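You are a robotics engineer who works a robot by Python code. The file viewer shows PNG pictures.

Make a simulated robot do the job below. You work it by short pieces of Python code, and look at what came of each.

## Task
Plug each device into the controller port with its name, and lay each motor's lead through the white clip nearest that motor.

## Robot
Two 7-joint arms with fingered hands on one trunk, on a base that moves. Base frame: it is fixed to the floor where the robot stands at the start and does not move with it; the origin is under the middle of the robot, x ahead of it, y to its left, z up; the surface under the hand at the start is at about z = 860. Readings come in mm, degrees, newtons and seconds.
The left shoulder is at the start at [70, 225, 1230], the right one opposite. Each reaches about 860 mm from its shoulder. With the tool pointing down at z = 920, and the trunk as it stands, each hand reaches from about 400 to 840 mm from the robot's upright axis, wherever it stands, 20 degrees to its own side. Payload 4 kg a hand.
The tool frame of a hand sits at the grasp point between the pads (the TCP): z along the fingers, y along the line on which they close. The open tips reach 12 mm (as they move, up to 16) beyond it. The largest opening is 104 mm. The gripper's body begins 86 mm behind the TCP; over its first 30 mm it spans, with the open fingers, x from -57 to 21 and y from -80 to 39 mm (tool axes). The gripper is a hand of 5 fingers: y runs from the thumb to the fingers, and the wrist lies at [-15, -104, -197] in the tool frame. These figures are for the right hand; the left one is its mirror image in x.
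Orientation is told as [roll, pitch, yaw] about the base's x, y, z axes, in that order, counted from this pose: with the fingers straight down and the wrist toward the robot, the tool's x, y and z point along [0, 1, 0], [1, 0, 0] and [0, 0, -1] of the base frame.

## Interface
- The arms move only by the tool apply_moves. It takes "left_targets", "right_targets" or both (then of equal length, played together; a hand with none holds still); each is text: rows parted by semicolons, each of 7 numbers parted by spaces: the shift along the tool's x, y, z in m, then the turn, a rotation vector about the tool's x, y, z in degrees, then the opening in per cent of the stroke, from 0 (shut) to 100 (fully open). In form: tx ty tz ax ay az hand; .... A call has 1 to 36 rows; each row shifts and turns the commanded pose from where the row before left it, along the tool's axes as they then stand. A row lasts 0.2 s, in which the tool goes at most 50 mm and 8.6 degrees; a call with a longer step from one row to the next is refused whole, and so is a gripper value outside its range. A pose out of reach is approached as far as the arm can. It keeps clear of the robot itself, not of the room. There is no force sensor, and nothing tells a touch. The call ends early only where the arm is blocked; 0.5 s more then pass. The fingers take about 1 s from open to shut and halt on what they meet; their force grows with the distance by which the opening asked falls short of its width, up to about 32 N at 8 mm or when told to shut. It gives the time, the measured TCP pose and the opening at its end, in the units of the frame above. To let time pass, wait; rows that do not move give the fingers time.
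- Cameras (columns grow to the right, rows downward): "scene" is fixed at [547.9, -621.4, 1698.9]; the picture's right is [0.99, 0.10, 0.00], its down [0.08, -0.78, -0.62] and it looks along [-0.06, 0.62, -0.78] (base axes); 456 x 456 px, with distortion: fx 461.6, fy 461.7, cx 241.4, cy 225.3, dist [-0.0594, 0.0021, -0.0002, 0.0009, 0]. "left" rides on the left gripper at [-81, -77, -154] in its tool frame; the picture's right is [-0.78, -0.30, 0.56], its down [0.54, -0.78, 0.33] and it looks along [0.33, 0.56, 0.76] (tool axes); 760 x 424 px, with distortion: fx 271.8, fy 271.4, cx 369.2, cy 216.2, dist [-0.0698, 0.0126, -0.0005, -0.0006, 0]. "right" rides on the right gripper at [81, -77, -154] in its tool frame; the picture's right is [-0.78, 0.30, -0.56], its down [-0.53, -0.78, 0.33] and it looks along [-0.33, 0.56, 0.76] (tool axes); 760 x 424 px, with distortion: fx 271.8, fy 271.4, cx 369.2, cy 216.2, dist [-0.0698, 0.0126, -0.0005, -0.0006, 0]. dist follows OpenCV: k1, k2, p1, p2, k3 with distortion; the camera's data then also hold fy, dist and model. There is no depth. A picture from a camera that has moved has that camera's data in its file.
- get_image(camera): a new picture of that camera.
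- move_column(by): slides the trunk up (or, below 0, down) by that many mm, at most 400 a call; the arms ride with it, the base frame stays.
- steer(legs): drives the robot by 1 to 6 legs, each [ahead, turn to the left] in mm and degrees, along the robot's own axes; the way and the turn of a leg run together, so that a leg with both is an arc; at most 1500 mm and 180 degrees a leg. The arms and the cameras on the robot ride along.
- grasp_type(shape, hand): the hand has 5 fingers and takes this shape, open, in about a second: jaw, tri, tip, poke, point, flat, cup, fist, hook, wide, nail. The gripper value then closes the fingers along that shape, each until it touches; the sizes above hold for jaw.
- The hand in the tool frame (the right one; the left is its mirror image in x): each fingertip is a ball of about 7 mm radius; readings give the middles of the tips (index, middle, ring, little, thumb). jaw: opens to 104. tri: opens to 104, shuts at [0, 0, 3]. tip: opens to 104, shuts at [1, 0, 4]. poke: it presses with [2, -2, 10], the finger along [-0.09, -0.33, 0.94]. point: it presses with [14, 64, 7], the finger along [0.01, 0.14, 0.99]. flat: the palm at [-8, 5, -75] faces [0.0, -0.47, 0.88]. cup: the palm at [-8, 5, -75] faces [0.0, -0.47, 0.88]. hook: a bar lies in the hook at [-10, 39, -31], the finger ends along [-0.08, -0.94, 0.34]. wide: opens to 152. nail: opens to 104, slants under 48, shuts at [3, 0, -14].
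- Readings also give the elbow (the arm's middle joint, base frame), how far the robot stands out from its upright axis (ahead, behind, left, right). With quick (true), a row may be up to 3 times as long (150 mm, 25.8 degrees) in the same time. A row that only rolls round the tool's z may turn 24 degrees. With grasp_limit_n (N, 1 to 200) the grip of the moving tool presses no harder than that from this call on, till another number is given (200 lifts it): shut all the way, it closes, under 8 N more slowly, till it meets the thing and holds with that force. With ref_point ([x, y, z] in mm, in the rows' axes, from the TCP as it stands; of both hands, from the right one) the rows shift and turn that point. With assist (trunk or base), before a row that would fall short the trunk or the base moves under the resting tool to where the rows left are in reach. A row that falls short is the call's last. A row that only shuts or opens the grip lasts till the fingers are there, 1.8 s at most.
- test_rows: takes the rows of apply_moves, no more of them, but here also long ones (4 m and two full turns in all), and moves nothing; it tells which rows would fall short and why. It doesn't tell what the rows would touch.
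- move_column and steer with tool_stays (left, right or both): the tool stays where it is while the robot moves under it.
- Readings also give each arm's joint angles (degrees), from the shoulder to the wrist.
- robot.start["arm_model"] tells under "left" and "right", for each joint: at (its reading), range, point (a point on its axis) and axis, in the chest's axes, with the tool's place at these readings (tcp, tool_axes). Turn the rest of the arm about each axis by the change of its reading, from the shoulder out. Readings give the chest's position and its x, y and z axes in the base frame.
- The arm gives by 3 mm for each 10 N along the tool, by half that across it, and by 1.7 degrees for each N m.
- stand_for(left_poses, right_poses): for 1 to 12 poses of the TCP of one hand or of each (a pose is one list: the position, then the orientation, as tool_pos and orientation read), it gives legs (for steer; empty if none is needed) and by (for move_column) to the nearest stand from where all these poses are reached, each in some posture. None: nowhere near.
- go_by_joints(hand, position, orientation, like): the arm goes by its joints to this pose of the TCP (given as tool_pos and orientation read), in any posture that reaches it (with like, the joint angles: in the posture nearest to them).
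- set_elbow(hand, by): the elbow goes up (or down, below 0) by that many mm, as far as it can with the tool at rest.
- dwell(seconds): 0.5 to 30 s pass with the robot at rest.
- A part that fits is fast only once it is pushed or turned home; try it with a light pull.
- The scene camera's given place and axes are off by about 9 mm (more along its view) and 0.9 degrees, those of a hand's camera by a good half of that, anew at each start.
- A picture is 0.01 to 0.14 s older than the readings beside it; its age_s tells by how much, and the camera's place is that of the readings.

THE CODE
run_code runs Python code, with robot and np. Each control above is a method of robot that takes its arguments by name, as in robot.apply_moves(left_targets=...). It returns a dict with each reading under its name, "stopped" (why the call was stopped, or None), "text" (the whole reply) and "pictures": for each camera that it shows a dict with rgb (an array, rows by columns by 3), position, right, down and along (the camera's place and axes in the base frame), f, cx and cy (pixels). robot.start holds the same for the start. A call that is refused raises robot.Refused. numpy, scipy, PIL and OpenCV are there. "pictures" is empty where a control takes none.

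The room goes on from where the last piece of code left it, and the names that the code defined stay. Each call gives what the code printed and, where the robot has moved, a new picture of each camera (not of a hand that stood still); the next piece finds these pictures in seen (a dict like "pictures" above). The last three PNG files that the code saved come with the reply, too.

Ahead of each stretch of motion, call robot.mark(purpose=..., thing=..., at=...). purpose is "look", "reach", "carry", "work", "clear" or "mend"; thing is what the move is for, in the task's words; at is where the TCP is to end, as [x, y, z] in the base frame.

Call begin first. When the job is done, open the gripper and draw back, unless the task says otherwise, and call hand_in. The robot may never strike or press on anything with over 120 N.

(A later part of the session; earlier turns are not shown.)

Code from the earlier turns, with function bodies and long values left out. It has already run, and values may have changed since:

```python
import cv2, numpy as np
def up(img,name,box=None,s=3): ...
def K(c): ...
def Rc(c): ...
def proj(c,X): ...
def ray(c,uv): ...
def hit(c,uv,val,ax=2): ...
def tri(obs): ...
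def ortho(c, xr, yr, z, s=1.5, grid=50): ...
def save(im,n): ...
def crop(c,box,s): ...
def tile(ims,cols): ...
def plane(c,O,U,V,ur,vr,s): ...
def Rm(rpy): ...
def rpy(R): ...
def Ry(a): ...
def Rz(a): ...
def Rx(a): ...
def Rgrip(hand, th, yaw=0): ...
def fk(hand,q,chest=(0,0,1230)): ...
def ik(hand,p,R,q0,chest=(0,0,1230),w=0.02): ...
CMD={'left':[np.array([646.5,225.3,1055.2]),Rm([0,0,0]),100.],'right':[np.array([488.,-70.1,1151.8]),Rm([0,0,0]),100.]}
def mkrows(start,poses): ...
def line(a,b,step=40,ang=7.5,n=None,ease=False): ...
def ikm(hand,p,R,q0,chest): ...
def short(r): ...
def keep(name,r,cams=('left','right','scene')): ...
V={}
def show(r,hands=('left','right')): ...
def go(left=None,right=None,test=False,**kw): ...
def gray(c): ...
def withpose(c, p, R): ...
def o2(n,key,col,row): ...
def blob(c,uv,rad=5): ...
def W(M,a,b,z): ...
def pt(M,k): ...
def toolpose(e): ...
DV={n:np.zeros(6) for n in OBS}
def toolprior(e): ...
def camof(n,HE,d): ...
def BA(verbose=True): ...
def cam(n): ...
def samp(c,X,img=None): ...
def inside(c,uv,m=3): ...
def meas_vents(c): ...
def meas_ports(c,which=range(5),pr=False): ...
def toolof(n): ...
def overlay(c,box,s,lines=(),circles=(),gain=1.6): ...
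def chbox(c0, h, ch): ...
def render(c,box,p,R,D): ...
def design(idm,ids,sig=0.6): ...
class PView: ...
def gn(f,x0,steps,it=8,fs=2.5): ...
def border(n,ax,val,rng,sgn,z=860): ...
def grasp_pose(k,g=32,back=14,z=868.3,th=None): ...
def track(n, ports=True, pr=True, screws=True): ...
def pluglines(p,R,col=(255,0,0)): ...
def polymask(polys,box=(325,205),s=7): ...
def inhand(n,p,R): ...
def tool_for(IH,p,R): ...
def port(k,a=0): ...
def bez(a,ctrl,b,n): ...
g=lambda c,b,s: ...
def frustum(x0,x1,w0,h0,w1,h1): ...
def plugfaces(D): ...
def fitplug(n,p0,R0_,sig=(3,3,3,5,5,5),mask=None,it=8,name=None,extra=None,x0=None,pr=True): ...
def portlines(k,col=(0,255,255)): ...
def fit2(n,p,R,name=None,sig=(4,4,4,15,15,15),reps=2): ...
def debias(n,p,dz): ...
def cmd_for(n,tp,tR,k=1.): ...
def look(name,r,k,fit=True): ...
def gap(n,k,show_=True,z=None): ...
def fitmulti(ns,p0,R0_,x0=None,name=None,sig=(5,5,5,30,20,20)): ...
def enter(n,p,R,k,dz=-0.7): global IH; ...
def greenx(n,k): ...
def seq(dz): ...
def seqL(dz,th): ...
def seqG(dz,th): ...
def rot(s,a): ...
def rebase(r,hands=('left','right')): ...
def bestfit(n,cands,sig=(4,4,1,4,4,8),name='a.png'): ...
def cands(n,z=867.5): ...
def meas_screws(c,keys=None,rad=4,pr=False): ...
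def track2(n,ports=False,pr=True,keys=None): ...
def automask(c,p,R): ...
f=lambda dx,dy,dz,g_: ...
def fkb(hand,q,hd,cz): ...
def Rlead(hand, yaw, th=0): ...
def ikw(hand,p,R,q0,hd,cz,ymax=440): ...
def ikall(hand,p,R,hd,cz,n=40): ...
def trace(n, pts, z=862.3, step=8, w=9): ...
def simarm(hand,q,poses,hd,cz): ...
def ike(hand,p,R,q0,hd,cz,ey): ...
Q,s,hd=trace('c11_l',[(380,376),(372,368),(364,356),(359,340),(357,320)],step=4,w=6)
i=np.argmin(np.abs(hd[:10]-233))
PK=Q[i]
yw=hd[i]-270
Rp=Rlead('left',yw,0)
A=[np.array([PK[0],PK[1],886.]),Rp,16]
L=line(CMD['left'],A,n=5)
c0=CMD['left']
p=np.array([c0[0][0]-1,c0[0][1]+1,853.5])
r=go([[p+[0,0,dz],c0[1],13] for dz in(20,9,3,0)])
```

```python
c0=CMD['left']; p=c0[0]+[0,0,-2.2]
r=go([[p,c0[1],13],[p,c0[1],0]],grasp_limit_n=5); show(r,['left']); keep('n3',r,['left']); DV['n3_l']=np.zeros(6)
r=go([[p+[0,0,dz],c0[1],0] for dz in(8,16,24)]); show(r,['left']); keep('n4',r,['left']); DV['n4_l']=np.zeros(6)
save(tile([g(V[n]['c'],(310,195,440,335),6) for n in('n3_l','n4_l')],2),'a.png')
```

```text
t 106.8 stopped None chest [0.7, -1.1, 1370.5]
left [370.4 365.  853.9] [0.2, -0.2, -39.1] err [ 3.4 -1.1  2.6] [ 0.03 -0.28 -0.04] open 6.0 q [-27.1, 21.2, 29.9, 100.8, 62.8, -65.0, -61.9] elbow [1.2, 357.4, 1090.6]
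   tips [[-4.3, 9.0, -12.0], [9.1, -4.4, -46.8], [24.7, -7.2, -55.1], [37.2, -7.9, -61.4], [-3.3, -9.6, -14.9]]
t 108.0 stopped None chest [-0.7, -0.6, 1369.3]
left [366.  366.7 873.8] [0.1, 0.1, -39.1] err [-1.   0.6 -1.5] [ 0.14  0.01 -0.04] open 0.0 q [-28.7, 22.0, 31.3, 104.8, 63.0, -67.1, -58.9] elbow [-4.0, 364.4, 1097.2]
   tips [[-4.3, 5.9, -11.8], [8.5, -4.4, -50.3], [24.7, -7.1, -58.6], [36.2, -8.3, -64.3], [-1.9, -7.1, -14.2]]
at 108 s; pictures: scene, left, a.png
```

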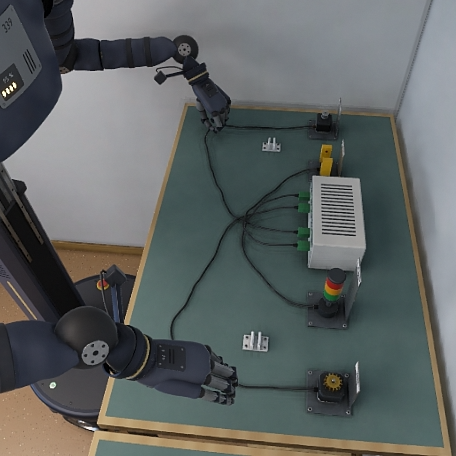

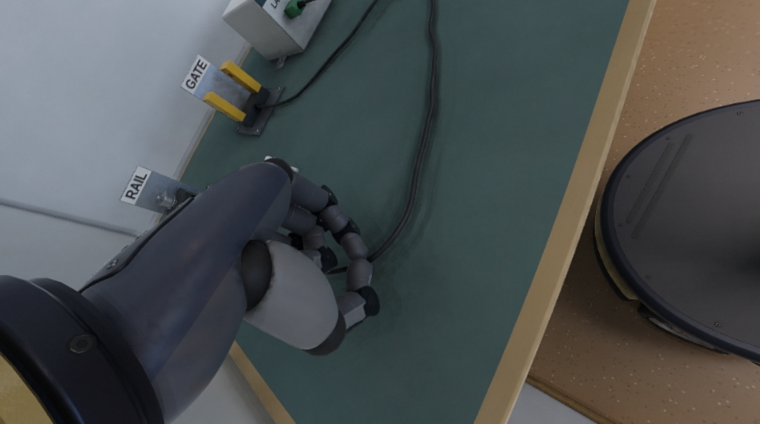

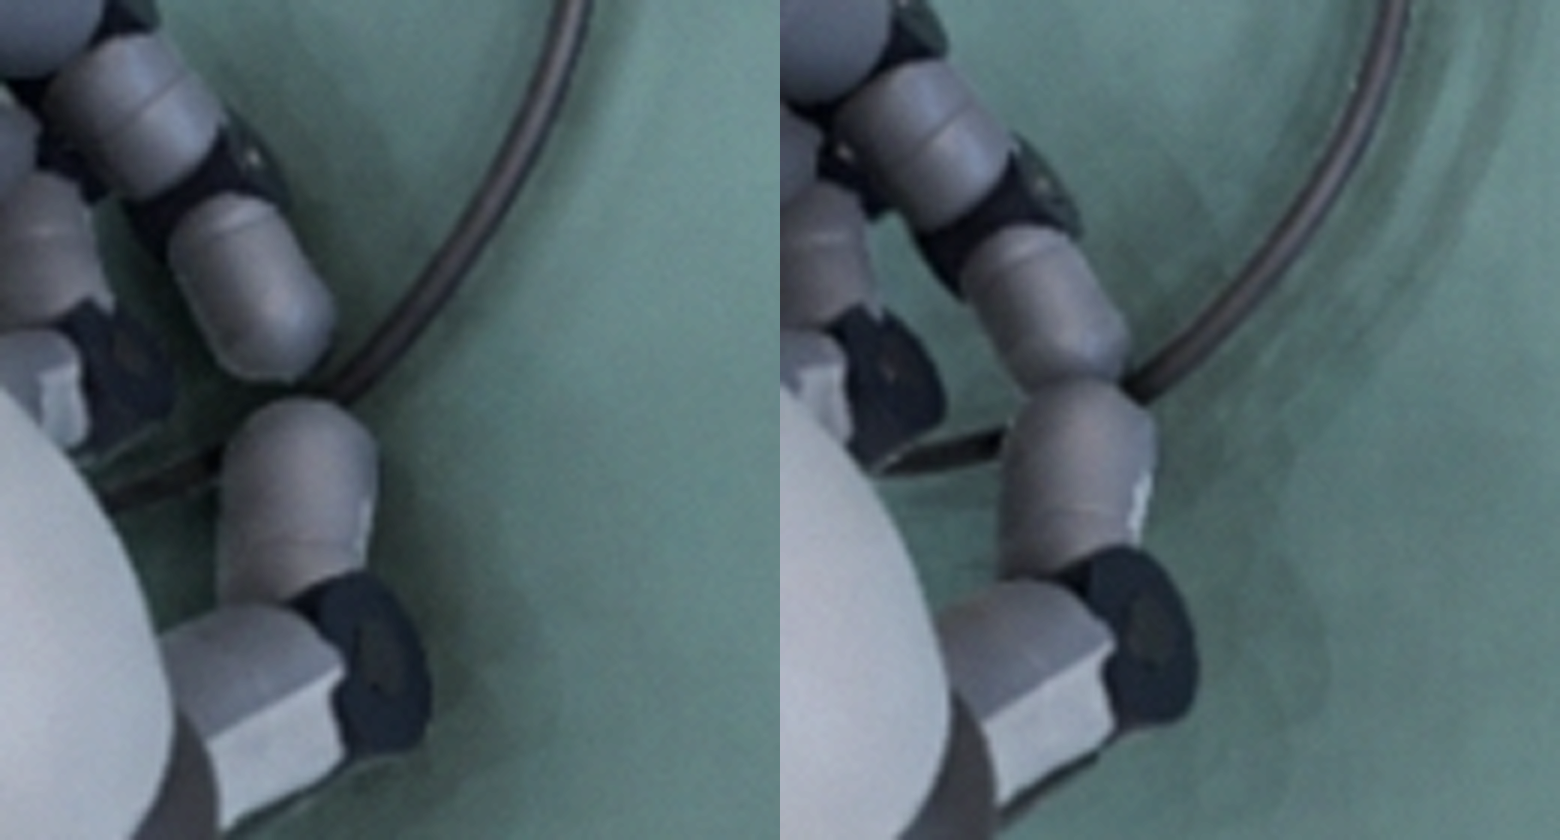

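```python
robot.mark(purpose='carry',thing="left motor's lead",at=[536.,356.,860.])
a=CMD['left']; T=[np.array([538,357,917.]),Rlead('left',6,0),0]
L=bez(a,[a[0]+[10,-3,45],T[0]+[-60,-3,3]],T,11)
print(short(go(L+[[T[0]+[0,0,-58],T[1],0]],test=True)),[tuple(x[2].round().tolist()) for x in simarm('left',r['left_joint angles'],L,-8.8,1371)][::3])
r=go(L); show(r,['left']); print(r['stands out']); keep('n5',r,['left','scene']); DV['n5_s']=DV['m2_s']; track2('n5_l')
save(tile([g(V['n5_l']['c'],(320,180,500,340),5),crop(V['n5_s']['c'],(225,95,315,175),10)],2),'a.png')
save(ortho(cam('n5_s'),(380,720),(0,500),862,2.5),'b.png')
```

```text
every row is in reach [(-4.0, 360.0, 1096.0), (25.0, 345.0, 1079.0), (78.0, 316.0, 1058.0), (127.0, 288.0, 1050.0)]
t 110.7 stopped None chest [1.4, -1.3, 1370.3]
left [536.6 356.9 917.5] [-0.2, -0.1, 6.1] err [-1.4 -0.1  0.5] [-0.19 -0.12  0.1 ] open 0.0 q [0.7, 12.3, 24.9, 100.0, 16.3, -68.9, -7.8] elbow [138.5, 285.7, 1050.4]
   tips [[-4.3, 5.9, -11.8], [9.2, -3.3, -56.6], [25.4, -4.8, -64.0], [37.5, -6.2, -69.1], [-1.9, -7.1, -14.2]]
[572.0, 270.0, 502.0, 605.0]
n5_l 3 med 0.07 dv [ 1.4  -1.26 -0.12 -0.01 -0.01  0.01] tool [538.76 355.93 917.27] minus cmd [ 0.76 -1.07  0.27]
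at 111 s; pictures: scene, left, a.png, b.png
```

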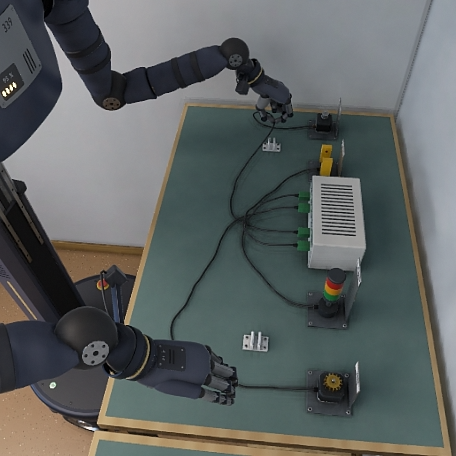

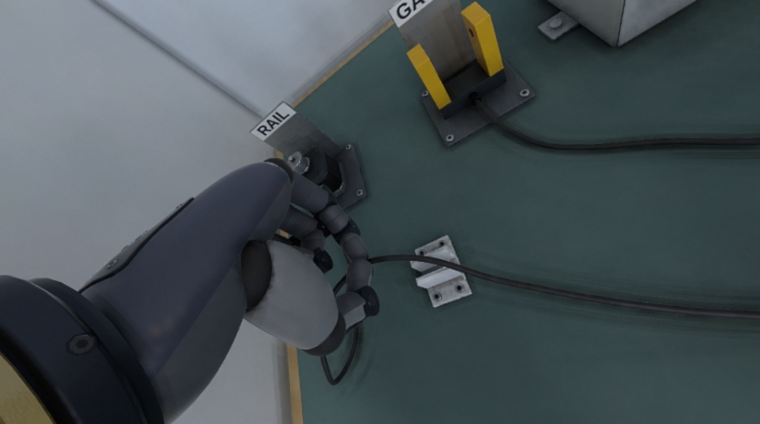

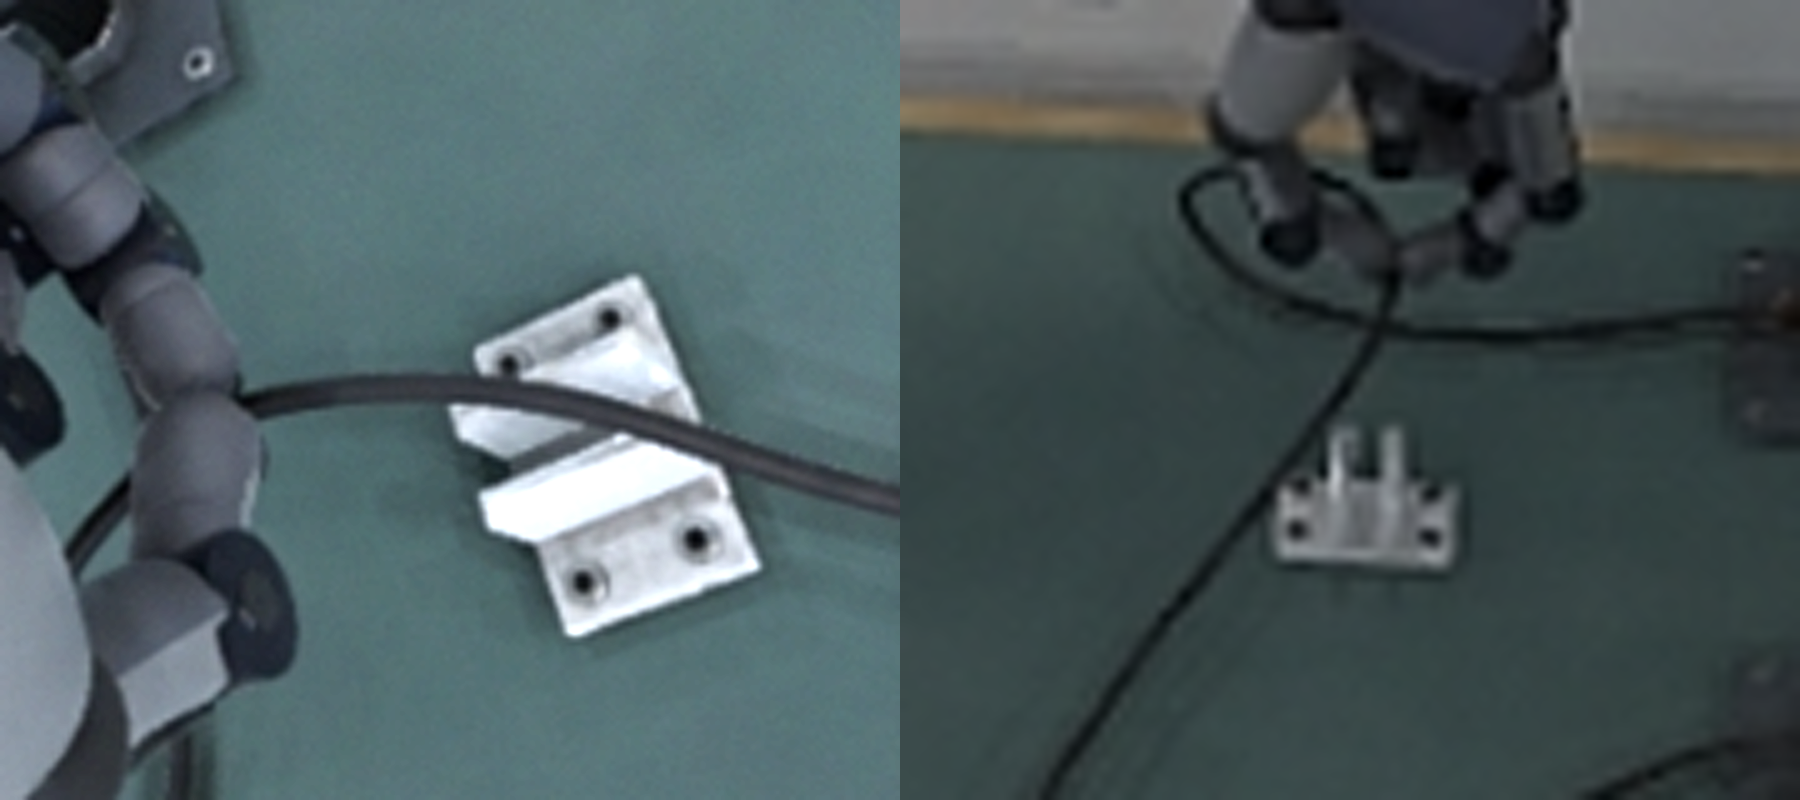

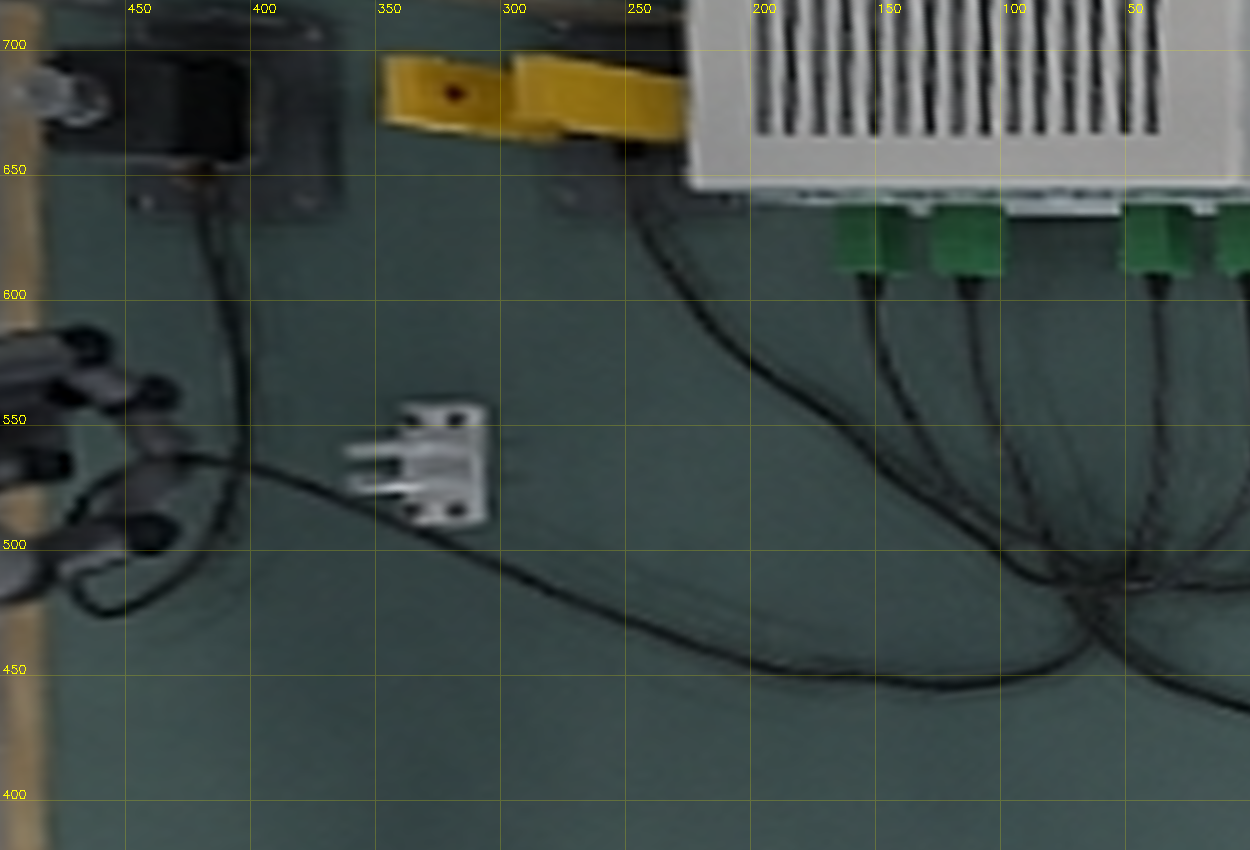

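```python
print(CMD)
r=robot.get_image(camera='left')
print(r['text'])
```

```text
{'left': [array([538., 357., 917.]), array([[-1.04528463e-01,  9.94521895e-01,  2.01694585e-17],
       [ 9.94521895e-01,  1.04528463e-01,  5.98447677e-17],
       [-2.19218367e-17, -5.92253016e-17, -1.00000000e+00]]), 0.0], 'right': [array([ 440., -380., 1010.]), array([[-0.17364818,  0.98480775,  0.        ],
       [ 0.98480775,  0.17364818,  0.        ],
       [ 0.        ,  0.        , -1.        ]]), 100.0]}
taken
at 111 s; pictures: none, as the robot has not moved
```

```python
print(r.keys(), r['pictures'].keys())
c=cam('n5_l'); cs=cam('n5_s')
save(np.clip(c['rgb']*1.7,0,255).astype(np.uint8),'a.png')
uv=proj(cs,np.array([[534,323,870.]]))[0]; print(uv)
save(crop(cs,(int(uv[0])-60,int(uv[1])-60,int(uv[0])+60,int(uv[1])+60),7),'b.png')
uv=proj(c,np.array([[534,323,870.]]))[0]; print(uv)
save(g(c,(int(uv[0])-130,int(uv[1])-110,int(uv[0])+130,int(uv[1])+90),4),'c.png')
```

```text
dict_keys(['stopped', 'text', 'taken', 'pictures']) dict_keys(['left'])
[271.09398259 144.34591318]
[436.86392668 267.73112039]
at 111 s; pictures: a.png, b.png, c.png
```

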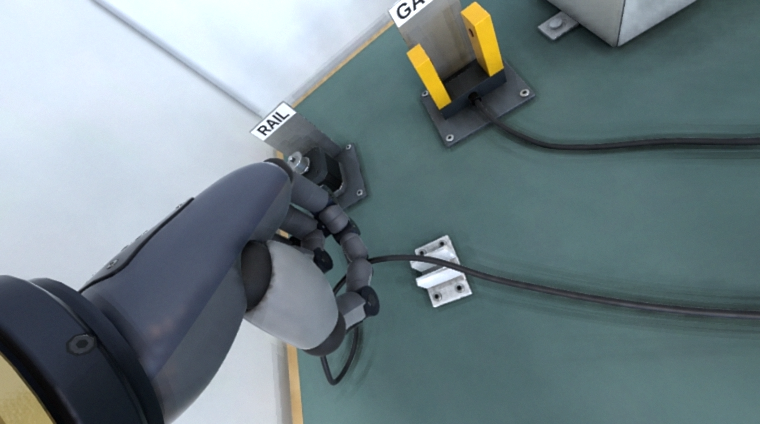

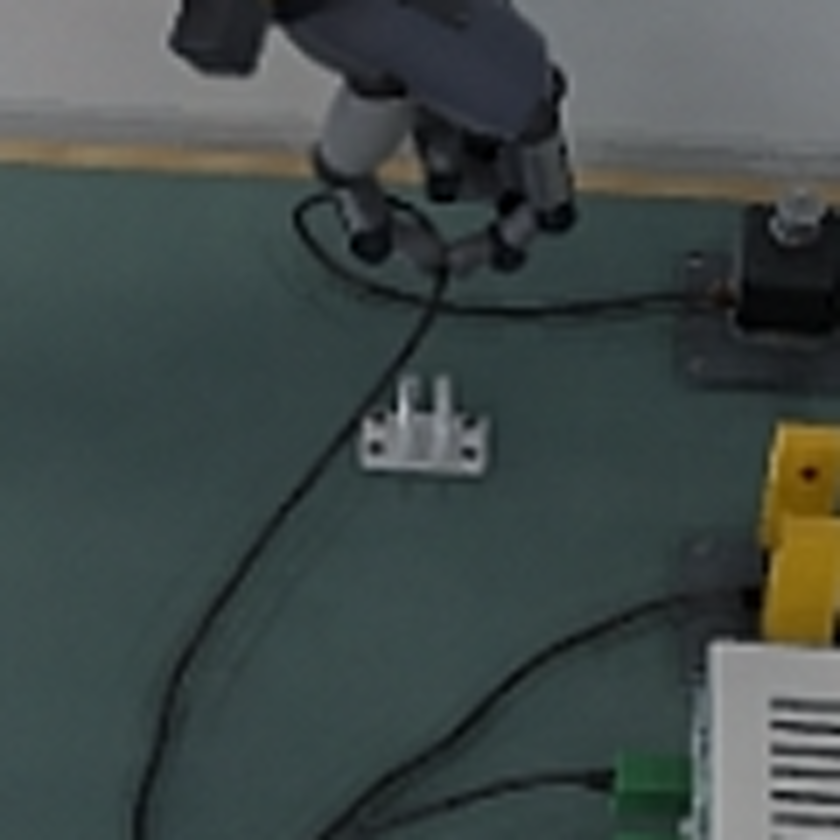

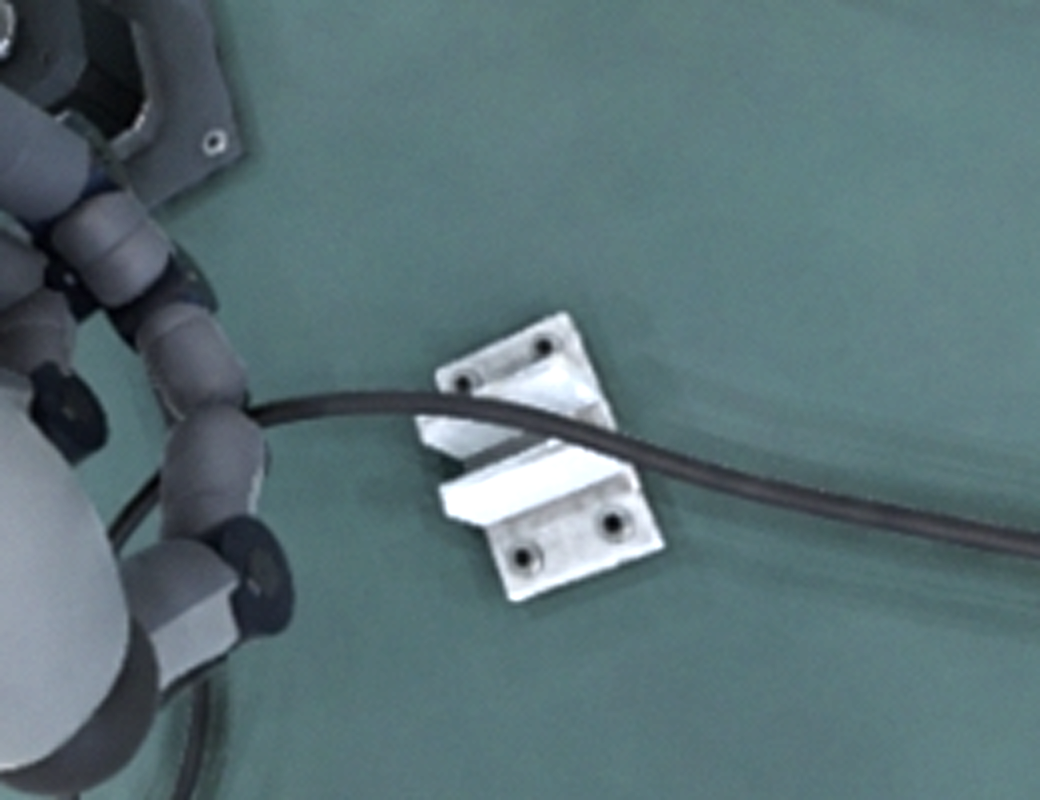

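```python
def curve3(c1,uv1,c2,uv2):
    uv2=np.array(uv2,float); s=np.r_[0,np.cumsum(np.linalg.norm(np.diff(uv2,axis=0),axis=1))]
    t=np.linspace(0,s[-1],600); U=np.c_[np.interp(t,s,uv2[:,0]),np.interp(t,s,uv2[:,1])]
    D2=ray(c2,U); out=[]
    for u in uv1:
        d1=ray(c1,np.array(u,float))[0]; n=np.cross(d1,D2); n/=np.linalg.norm(n,axis=1,keepdims=True)
        dist=n@(np.array(c2['position'])-c1['position']); i=np.argmin(abs(dist))
        X,_=tri([(c1,np.array(u,float)),(c2,U[i])]); out.append(np.r_[X,dist[i]])
    return np.array(out)
L=np.array([(250,415),(330,405),(420,402),(500,412),(600,440),(700,478),(850,513),(1040,548)])/4+[306,157]-0.375
S=np.array([(442,255),(442,275),(438,300),(420,335),(400,360),(370,400),(330,450),(280,515),(220,605),(175,680),(150,770)])/7+[211,84]-0.43
np.set_printoptions(suppress=True,precision=1)
print(curve3(c,L,cs,S))
for p in [[534.1,323.3,883],[534.1,338,883],[534.1,308,883],[534.1,308,863]]:
    print(p,(proj(cs,np.array([p]))[0]-[211,84]+0.43)*7,(proj(c,np.array([p]))[0]-[306,157]+.375)*4)
print(toolof('n5_l')[0], c['position'])
```

```text
[[537.1 346.5 926.3   0. ]
 [535.9 336.  919.7   0.1]
 [531.4 322.7 917.1   0.1]
 [525.8 312.3 914.6   0.1]
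 [518.1 301.4 908.6   0. ]
 [509.8 291.8 900.8  -0. ]
 [499.4 276.  894.7  -0. ]
 [488.  256.8 888.7   0. ]]
[534.1, 323.3, 883] [425.5 399.2] [496.7 430.9]
[534.1, 338, 883] [427.5 373.9] [424.6 461.7]
[534.1, 308, 883] [423.4 426. ] [576.1 396.8]
[534.1, 308, 863] [421.  465.3] [610.8 420.4]
[538.8 355.9 917.3] [ 472.8  268.3 1063. ]
at 111 s; pictures: none, as the robot has not moved
```

```python
q=V['n5_l']['r']['left_joint angles']; print(q)
tgt=[np.array([534.,356,892]),Rlead('left',27,0),0]
ps=line(CMD['left'],tgt,n=5,ease=True)
o=simarm('left',q,ps,-8.8,1371)
print(o)
print(short(go(left=ps,test=True)))
```

```text
[0.7, 12.3, 24.9, 100.0, 16.3, -68.9, -7.8]
[(array([  1. ,  10.7,  25. ,  99.8,  12.9, -68.2,  -5.2]), np.float64(0.0006958014132804991), array([ 137.6,  277. , 1048.7]), array([ 431.9,  354.9, 1110.4])), (array([  1.4,   8.4,  25.4,  99.7,   8.1, -67.5,  -1.3]), np.float64(0.0010033353382921605), array([ 137.7,  263.8, 1046.4]), array([ 431.5,  346.1, 1104.8])), (array([  2. ,   5.9,  25.9,  99.4,   2.7, -66.8,   3. ]), np.float64(0.0011256308022153968), array([ 138.7,  249.1, 1044.4]), array([ 431.9,  336.3, 1098.6])), (array([  2.6,   3.6,  26.4,  98.9,  -2.2, -66.1,   7. ]), np.float64(0.001032751470640816), array([ 140.4,  235.9, 1043.4]), array([ 433. ,  327.7, 1093. ])), (array([  3.1,   2.1,  26.8,  98.5,  -5.5, -65.7,   9.7]), np.float64(0.0007100429186654059), array([ 141.9,  227.2, 1043. ]), array([ 434.1,  321.9, 1089.2]))]
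every row is in reach
at 111 s; pictures: scene
```

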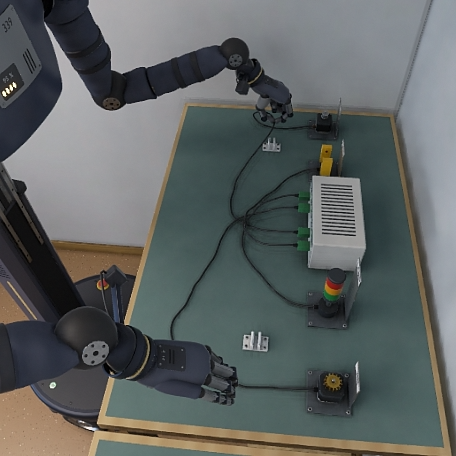

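```python
robot.mark(purpose='carry',thing="left motor's lead",at=[534,356,858])
r=go(left=ps); show(r,['left'])
keep('o1',r,['left','scene']); DV['o1_s']=DV['m2_s']
try: print(track2('o1_l'))
except Exception as e: print(e); DV['o1_l']=np.zeros(6)
def look(n,hand='left',P=[534,323,870.]):
    c=cam(n+'_'+hand[0]); cs=cam(n+'_s')
    uv=proj(cs,np.array([P]))[0]; o2=(int(uv[0])-60,int(uv[1])-60)
    save(np.clip(crop(cs,(o2[0],o2[1],o2[0]+120,o2[1]+120),7)*1.3,0,255).astype(np.uint8),'b.png')
    uv=proj(c,np.array([P]))[0]; o1=(int(uv[0])-130,int(uv[1])-110)
    save(g(c,(o1[0],o1[1],o1[0]+260,o1[1]+200),4),'c.png'); print(o1,o2)
    return c,cs,np.array(o1),np.array(o2)
c,cs,o1,o2=look('o1')
```

```text
t 112.1 stopped None chest [1.3, -1.3, 1370.7]
left [533.2 354.9 892.7] [0.0, -0.2, 27.1] err [-0.8 -1.1  0.7] [ 0.1 -0.2  0.1] open 0.0 q [-1.2, 12.0, 17.4, 98.9, -1.5, -66.3, 22.1] elbow [127.7, 280.3, 1048.7]
   tips [[-4.3, 5.9, -11.8], [9.2, -3.3, -56.6], [25.4, -4.8, -64.0], [37.5, -6.2, -69.1], [-1.9, -7.1, -14.2]]
o1_l 4 med 0.08 dv [ 0.3 -1.4  1.6 -0.  -0.  -0. ] tool [533.7 354.1 894.3] minus cmd [-0.3 -1.9  2.3]
None
(292, 161) (211, 84)
at 112 s; pictures: scene, left, b.png, c.png
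```

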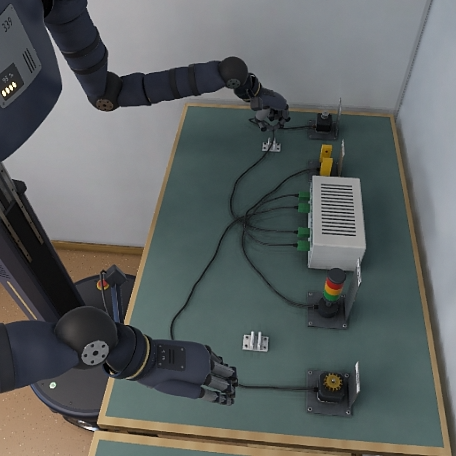

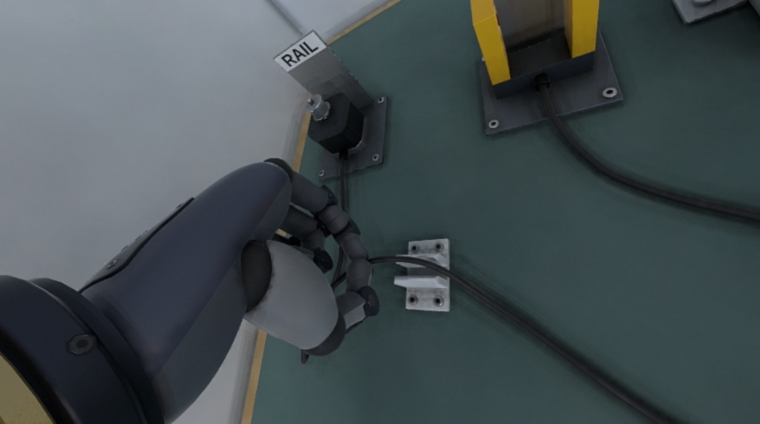

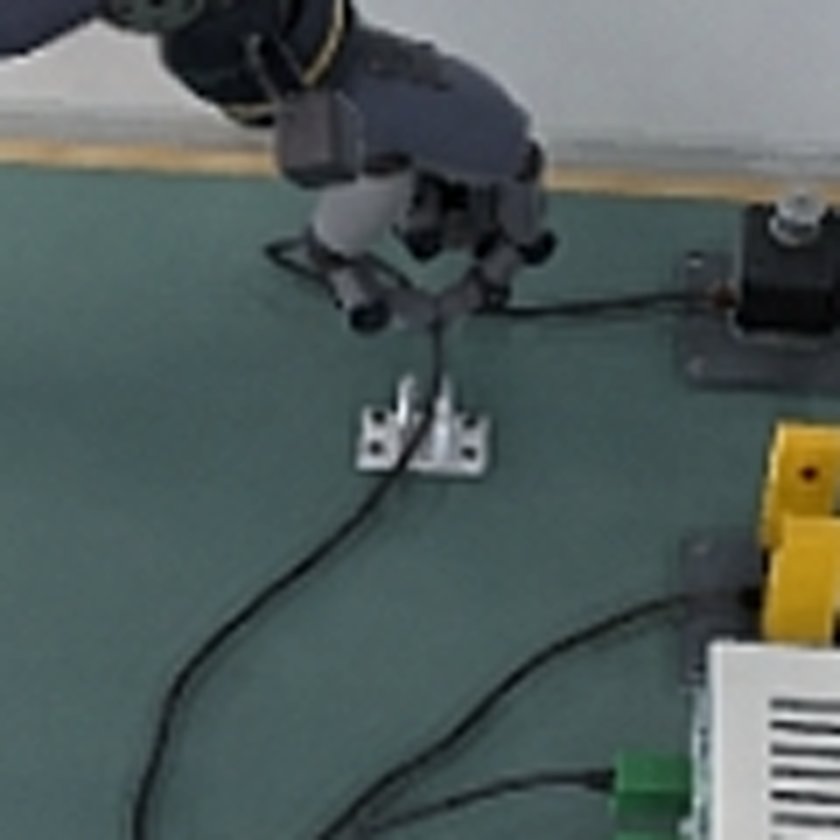

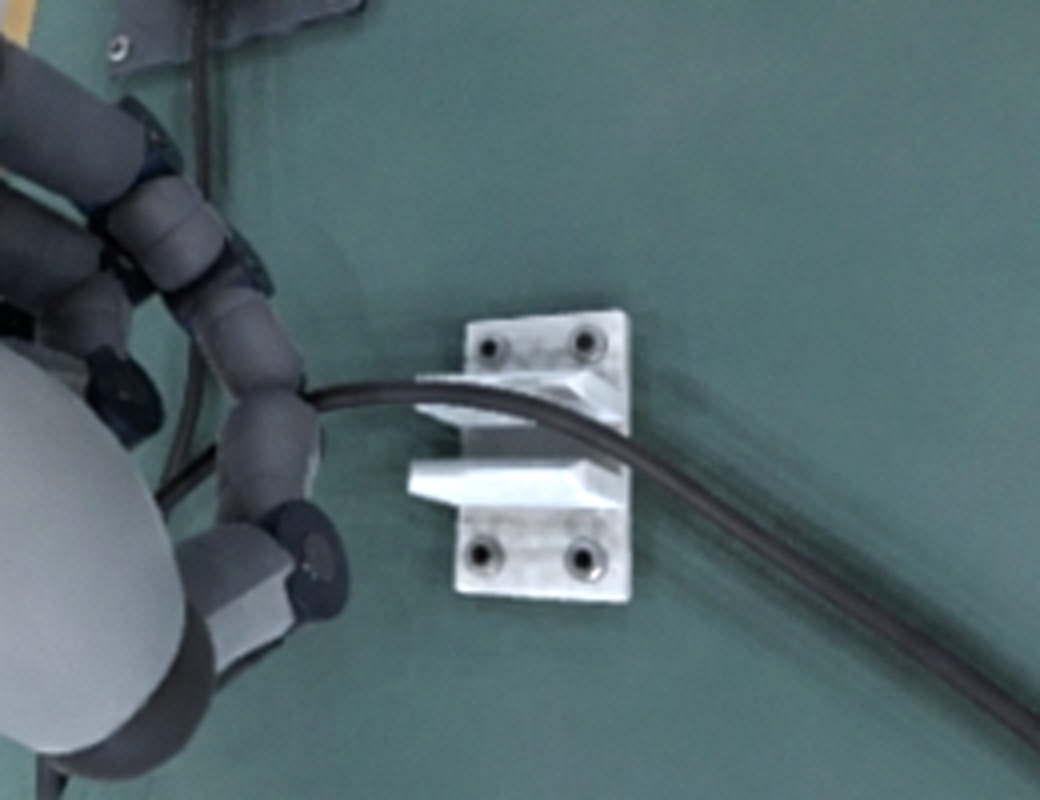

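```python
L=np.array([(310,400),(360,393),(420,390),(480,397),(540,412),(600,438),(650,468),(750,537),(900,642),(1030,735)])/4+o1-0.375
S=np.array([(436,310),(437,335),(437,360),(435,390),(428,415),(415,440),(398,468),(370,502),(330,542),(280,583),(220,636),(180,690),(150,770)])/7+o2-0.43
print(curve3(c,L,cs,S))
im=g(c,(o1[0],o1[1],o1[0]+260,o1[1]+200),4).copy()
for x in (529.1,539.1):
  for z in (863,883):
    P_=np.array([[x,338,z],[x,308,z]],float); u=((proj(c,P_)-o1+.375)*4).astype(int); cv2.line(im,tuple(map(int,u[0])),tuple(map(int,u[1])),(255,0,0) if z>870 else (0,255,0),1)
save(im[250:650,300:750].repeat(2,0).repeat(2,1),'a.png')
```

```text
[[536.4 347.  898.9   0. ]
 [537.  337.1 899.8   0. ]
 [537.5 327.9 897.5  -0.1]
 [537.5 320.9 891.4  -0. ]
 [536.  313.1 886.7  -0. ]
 [532.7 305.3 882.2  -0. ]
 [528.9 299.2 877.4  -0. ]
 [520.  286.8 869.7   0.1]
 [506.6 268.2 864.5  -0.1]
 [496.1 253.4 863.4  -0. ]]
at 112 s; pictures: a.png
```

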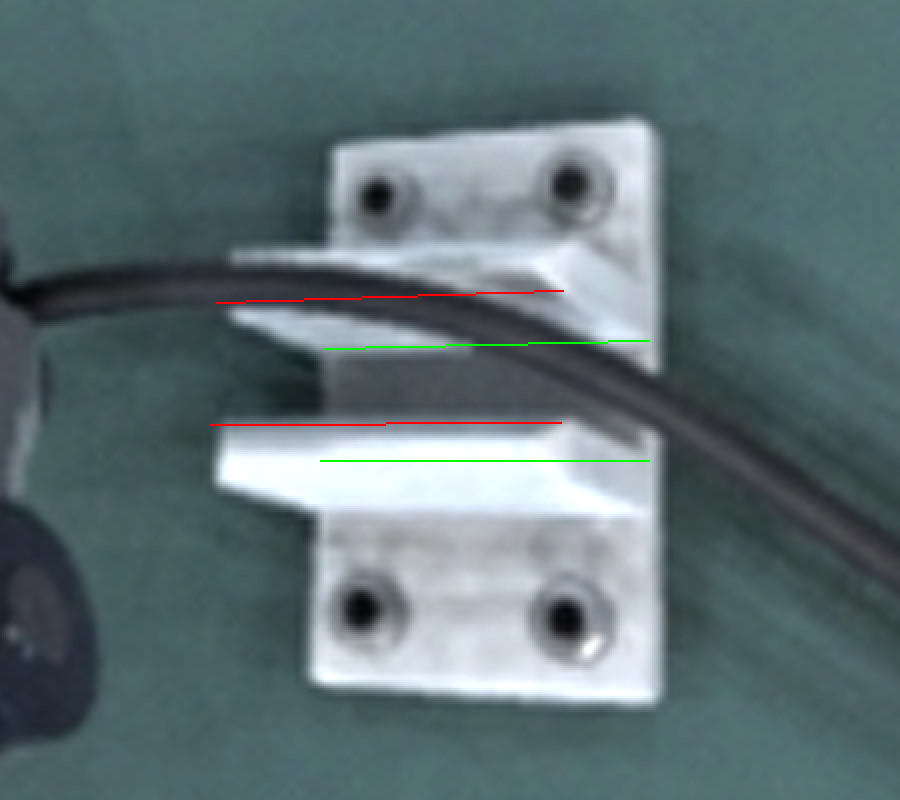

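```python
tgt=[np.array([532.,356.5,871]),Rlead('left',26,0),0]
ps=line(CMD['left'],[np.array([532.,356.5,886]),Rlead('left',27,0),0],n=1)+line([np.array([532.,356.5,886]),Rlead('left',27,0),0],tgt,n=3)
r=go(left=ps); show(r,['left'])
keep('o2',r,['left','scene']); DV['o2_s']=DV['m2_s']
try: track2('o2_l')
except Exception as e: print(e); DV['o2_l']=np.zeros(6)
c,cs,o1,o2=look('o2')
```

```text
t 113.3 stopped None chest [1.3, -1.0, 1370.6]
left [531.2 357.  870.5] [0.1, -0.1, 25.9] err [-0.8  0.5 -0.5] [ 0.1 -0.1 -0.1] open 0.0 q [-1.9, 12.0, 17.1, 95.8, -0.9, -62.4, 21.5] elbow [121.3, 283.7, 1046.6]
   tips [[-4.3, 5.9, -11.8], [9.2, -3.3, -56.6], [25.4, -4.8, -64.0], [37.5, -6.2, -69.1], [-1.9, -7.1, -14.2]]
o2_l 4 med 0.36 dv [ 0.4 -1.9  1.4 -0.  -0.  -0. ] tool [531.5 354.8 872.5] minus cmd [-0.5 -1.8  1.5]
(279, 150) (211, 84)
at 113 s; pictures: scene, left, b.png, c.png
```

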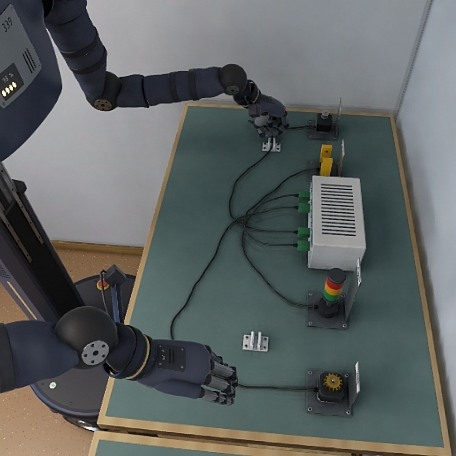

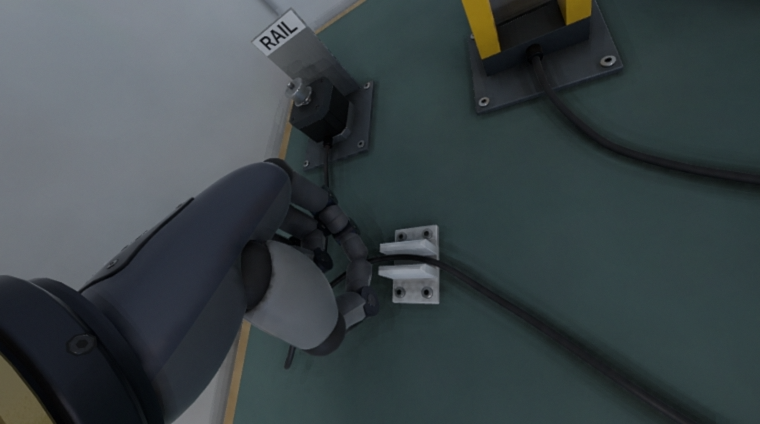

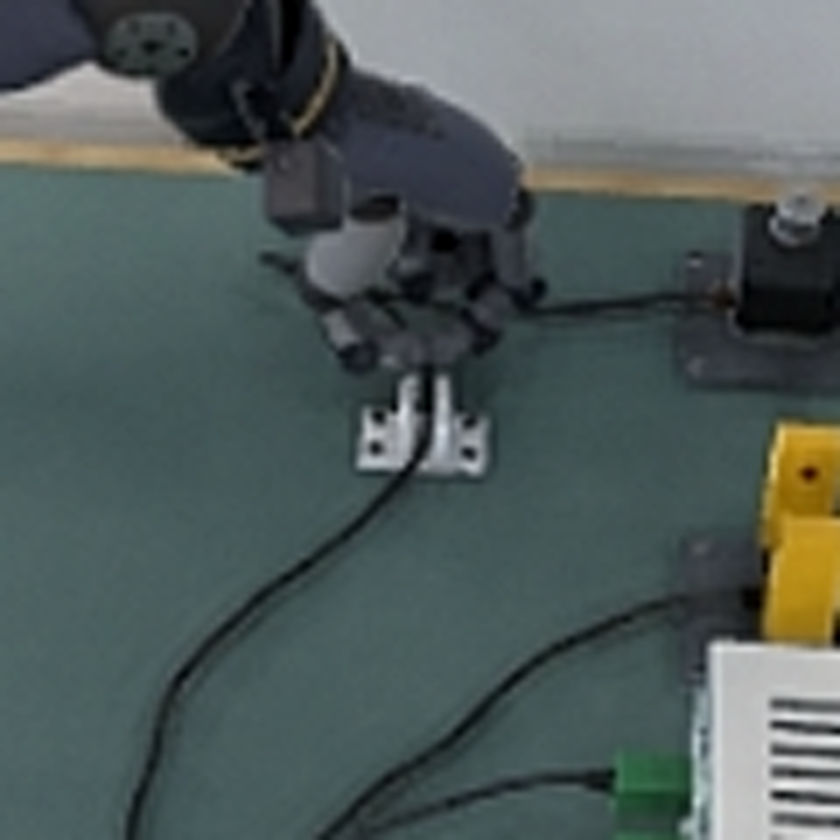

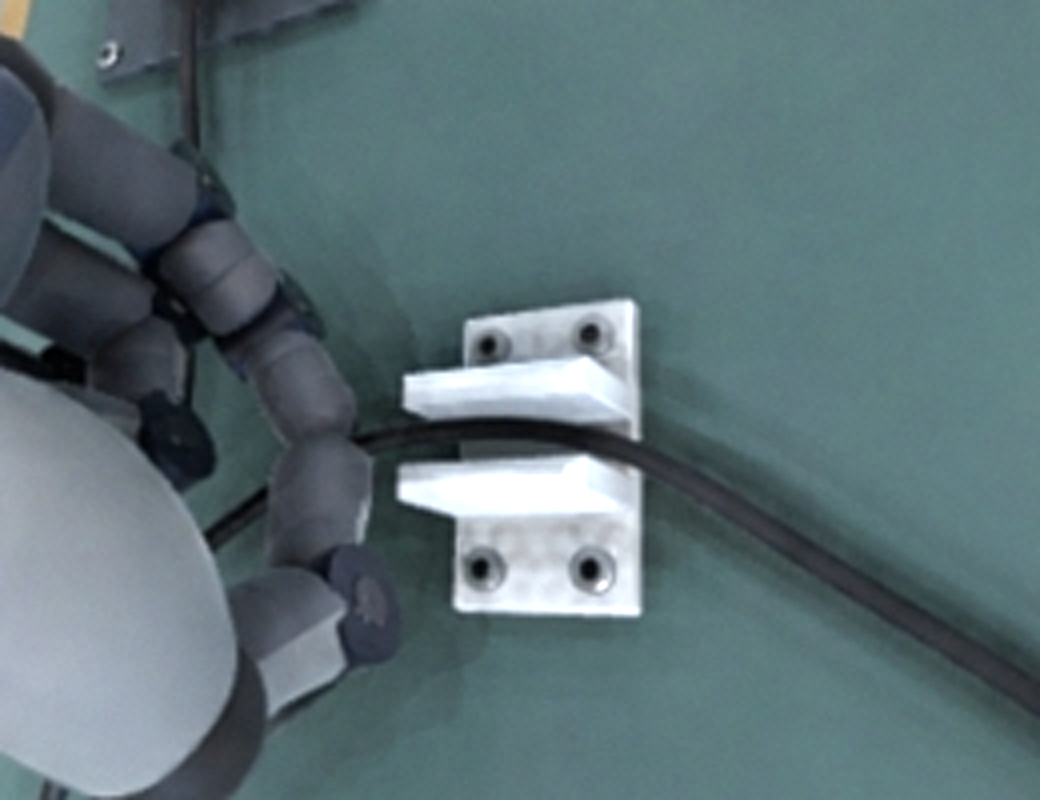

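```python
tgt=[np.array([532.,357,856]),Rlead('left',21,0),0]
r=go(left=line(CMD['left'],tgt,n=3)); show(r,['left'])
keep('o3',r,['left','scene']); DV['o3_s']=DV['m2_s']
try: track2('o3_l')
except Exception as e: print(e); DV['o3_l']=np.zeros(6)
c,cs,o1,o2=look('o3')
```

```text
t 114.2 stopped None chest [1.2, -1.1, 1370.6]
left [531.1 356.2 855.6] [0.3, 0.0, 21.0] err [-0.9 -0.8 -0.4] [0.3 0.1 0. ] open 0.0 q [-2.7, 14.0, 16.0, 92.8, 3.5, -58.3, 17.6] elbow [120.9, 295.4, 1048.0]
   tips [[-4.3, 5.9, -11.8], [9.2, -3.3, -56.6], [25.4, -4.8, -64.0], [37.5, -6.2, -69.1], [-1.9, -7.1, -14.2]]
o3_l 4 med 0.09 dv [ 0.6 -1.3 -0.3 -0.  -0.   0. ] tool [532.1 355.5 855.5] minus cmd [ 0.1 -1.5 -0.5]
(266, 140) (211, 84)
at 114 s; pictures: scene, left, b.png, c.png
```

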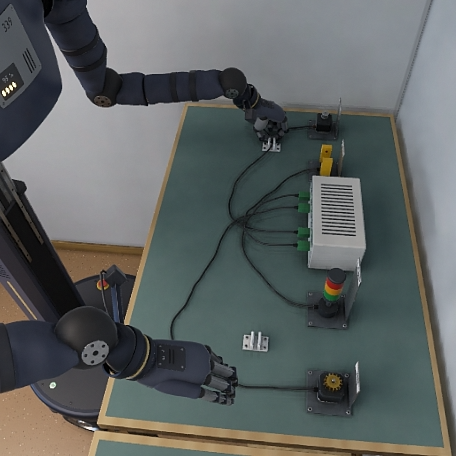

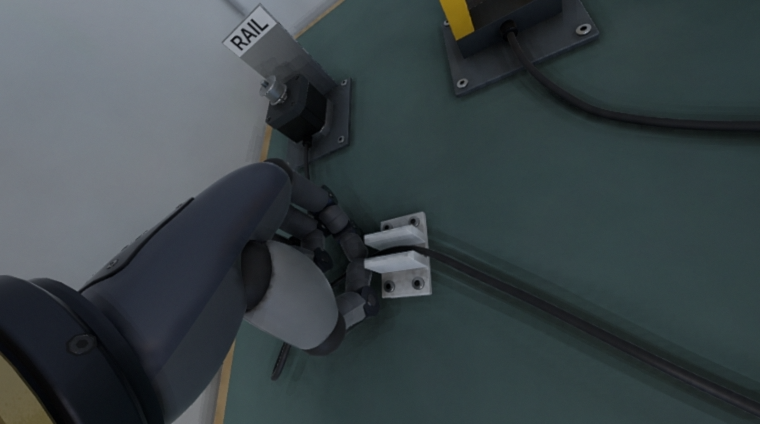

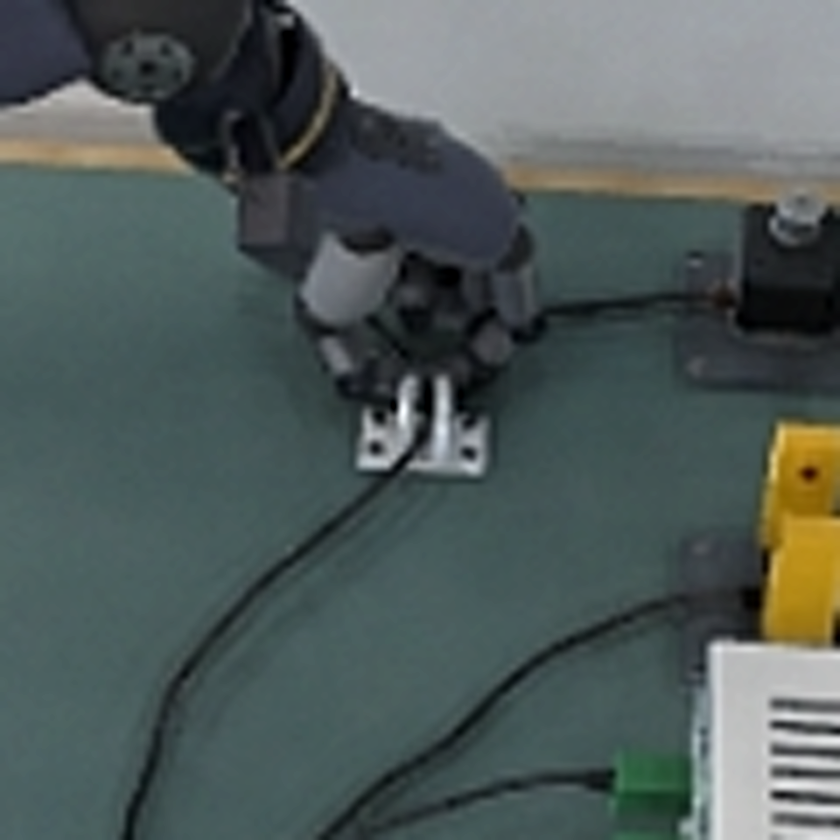

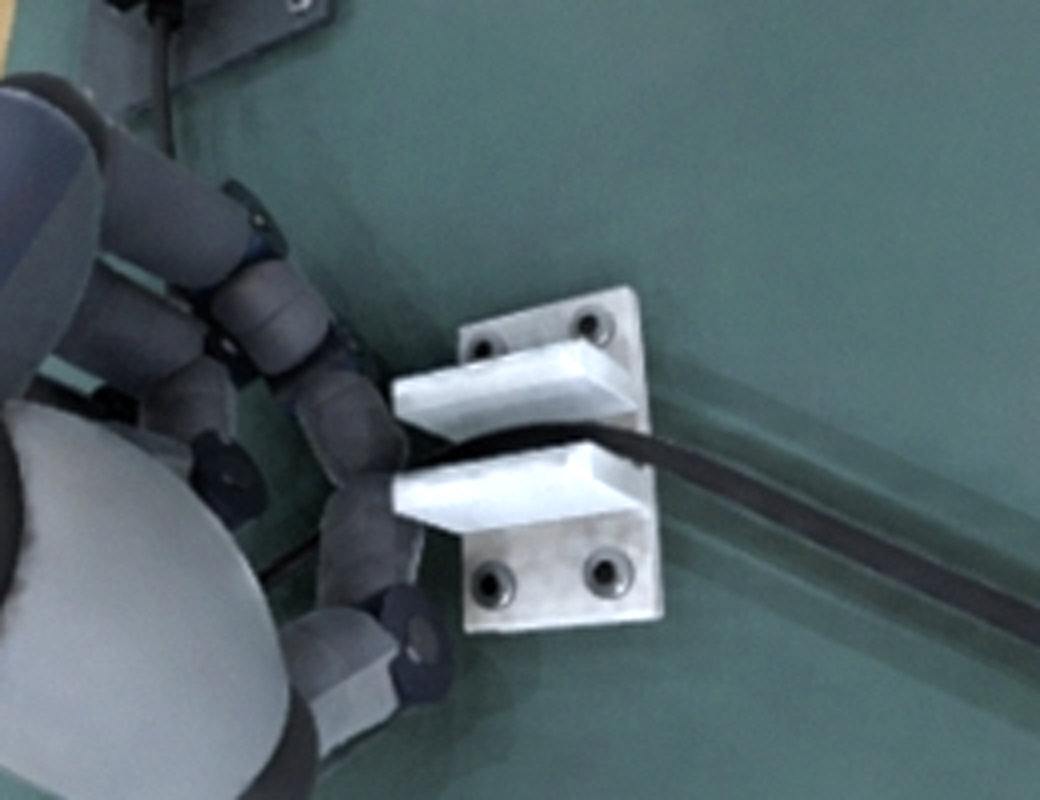

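```python
robot.mark(purpose='clear',thing="left motor's lead",at=[520,350,950])
p,R,_=CMD['left']
ps=[[p.copy(),R,22]]
ps+=[[p+[0,1,8],R,22],[p+[0,2,22],R,24],[p+[-1,1,42],R,28],[p+[-5,-2,68],R,34],[np.array([520.,350,950]),R,40]]
r=go(left=ps); show(r,['left'])
keep('o4',r,['left','scene']); DV['o4_s']=DV['m2_s']
try: track2('o4_l')
except Exception as e: print(e); DV['o4_l']=np.zeros(6)
c,cs,o1,o2=look('o4')
```

```text
t 116.6 stopped None chest [1.1, -1.2, 1370.6]
left [518.4 349.6 949.7] [0.2, -0.1, 21.1] err [-1.6 -0.4 -0.3] [ 0.2 -0.   0.1] open 41.3 q [-3.2, 15.8, 17.8, 110.1, 5.6, -75.6, 17.7] elbow [116.2, 306.2, 1052.9]
   tips [[-1.4, 28.3, -15.1], [8.9, -3.9, -46.8], [24.9, -7.7, -55.1], [36.1, -8.2, -62.6], [0.3, -28.9, -14.5]]
o4_l 4 med 0.3 dv [-0.3 -1.8  0.3 -0.  -0.  -0. ] tool [518.5 347.9 950.1] minus cmd [-1.5 -2.1  0.1]
(310, 152) (211, 84)
at 117 s; pictures: scene, left, b.png, c.png
```

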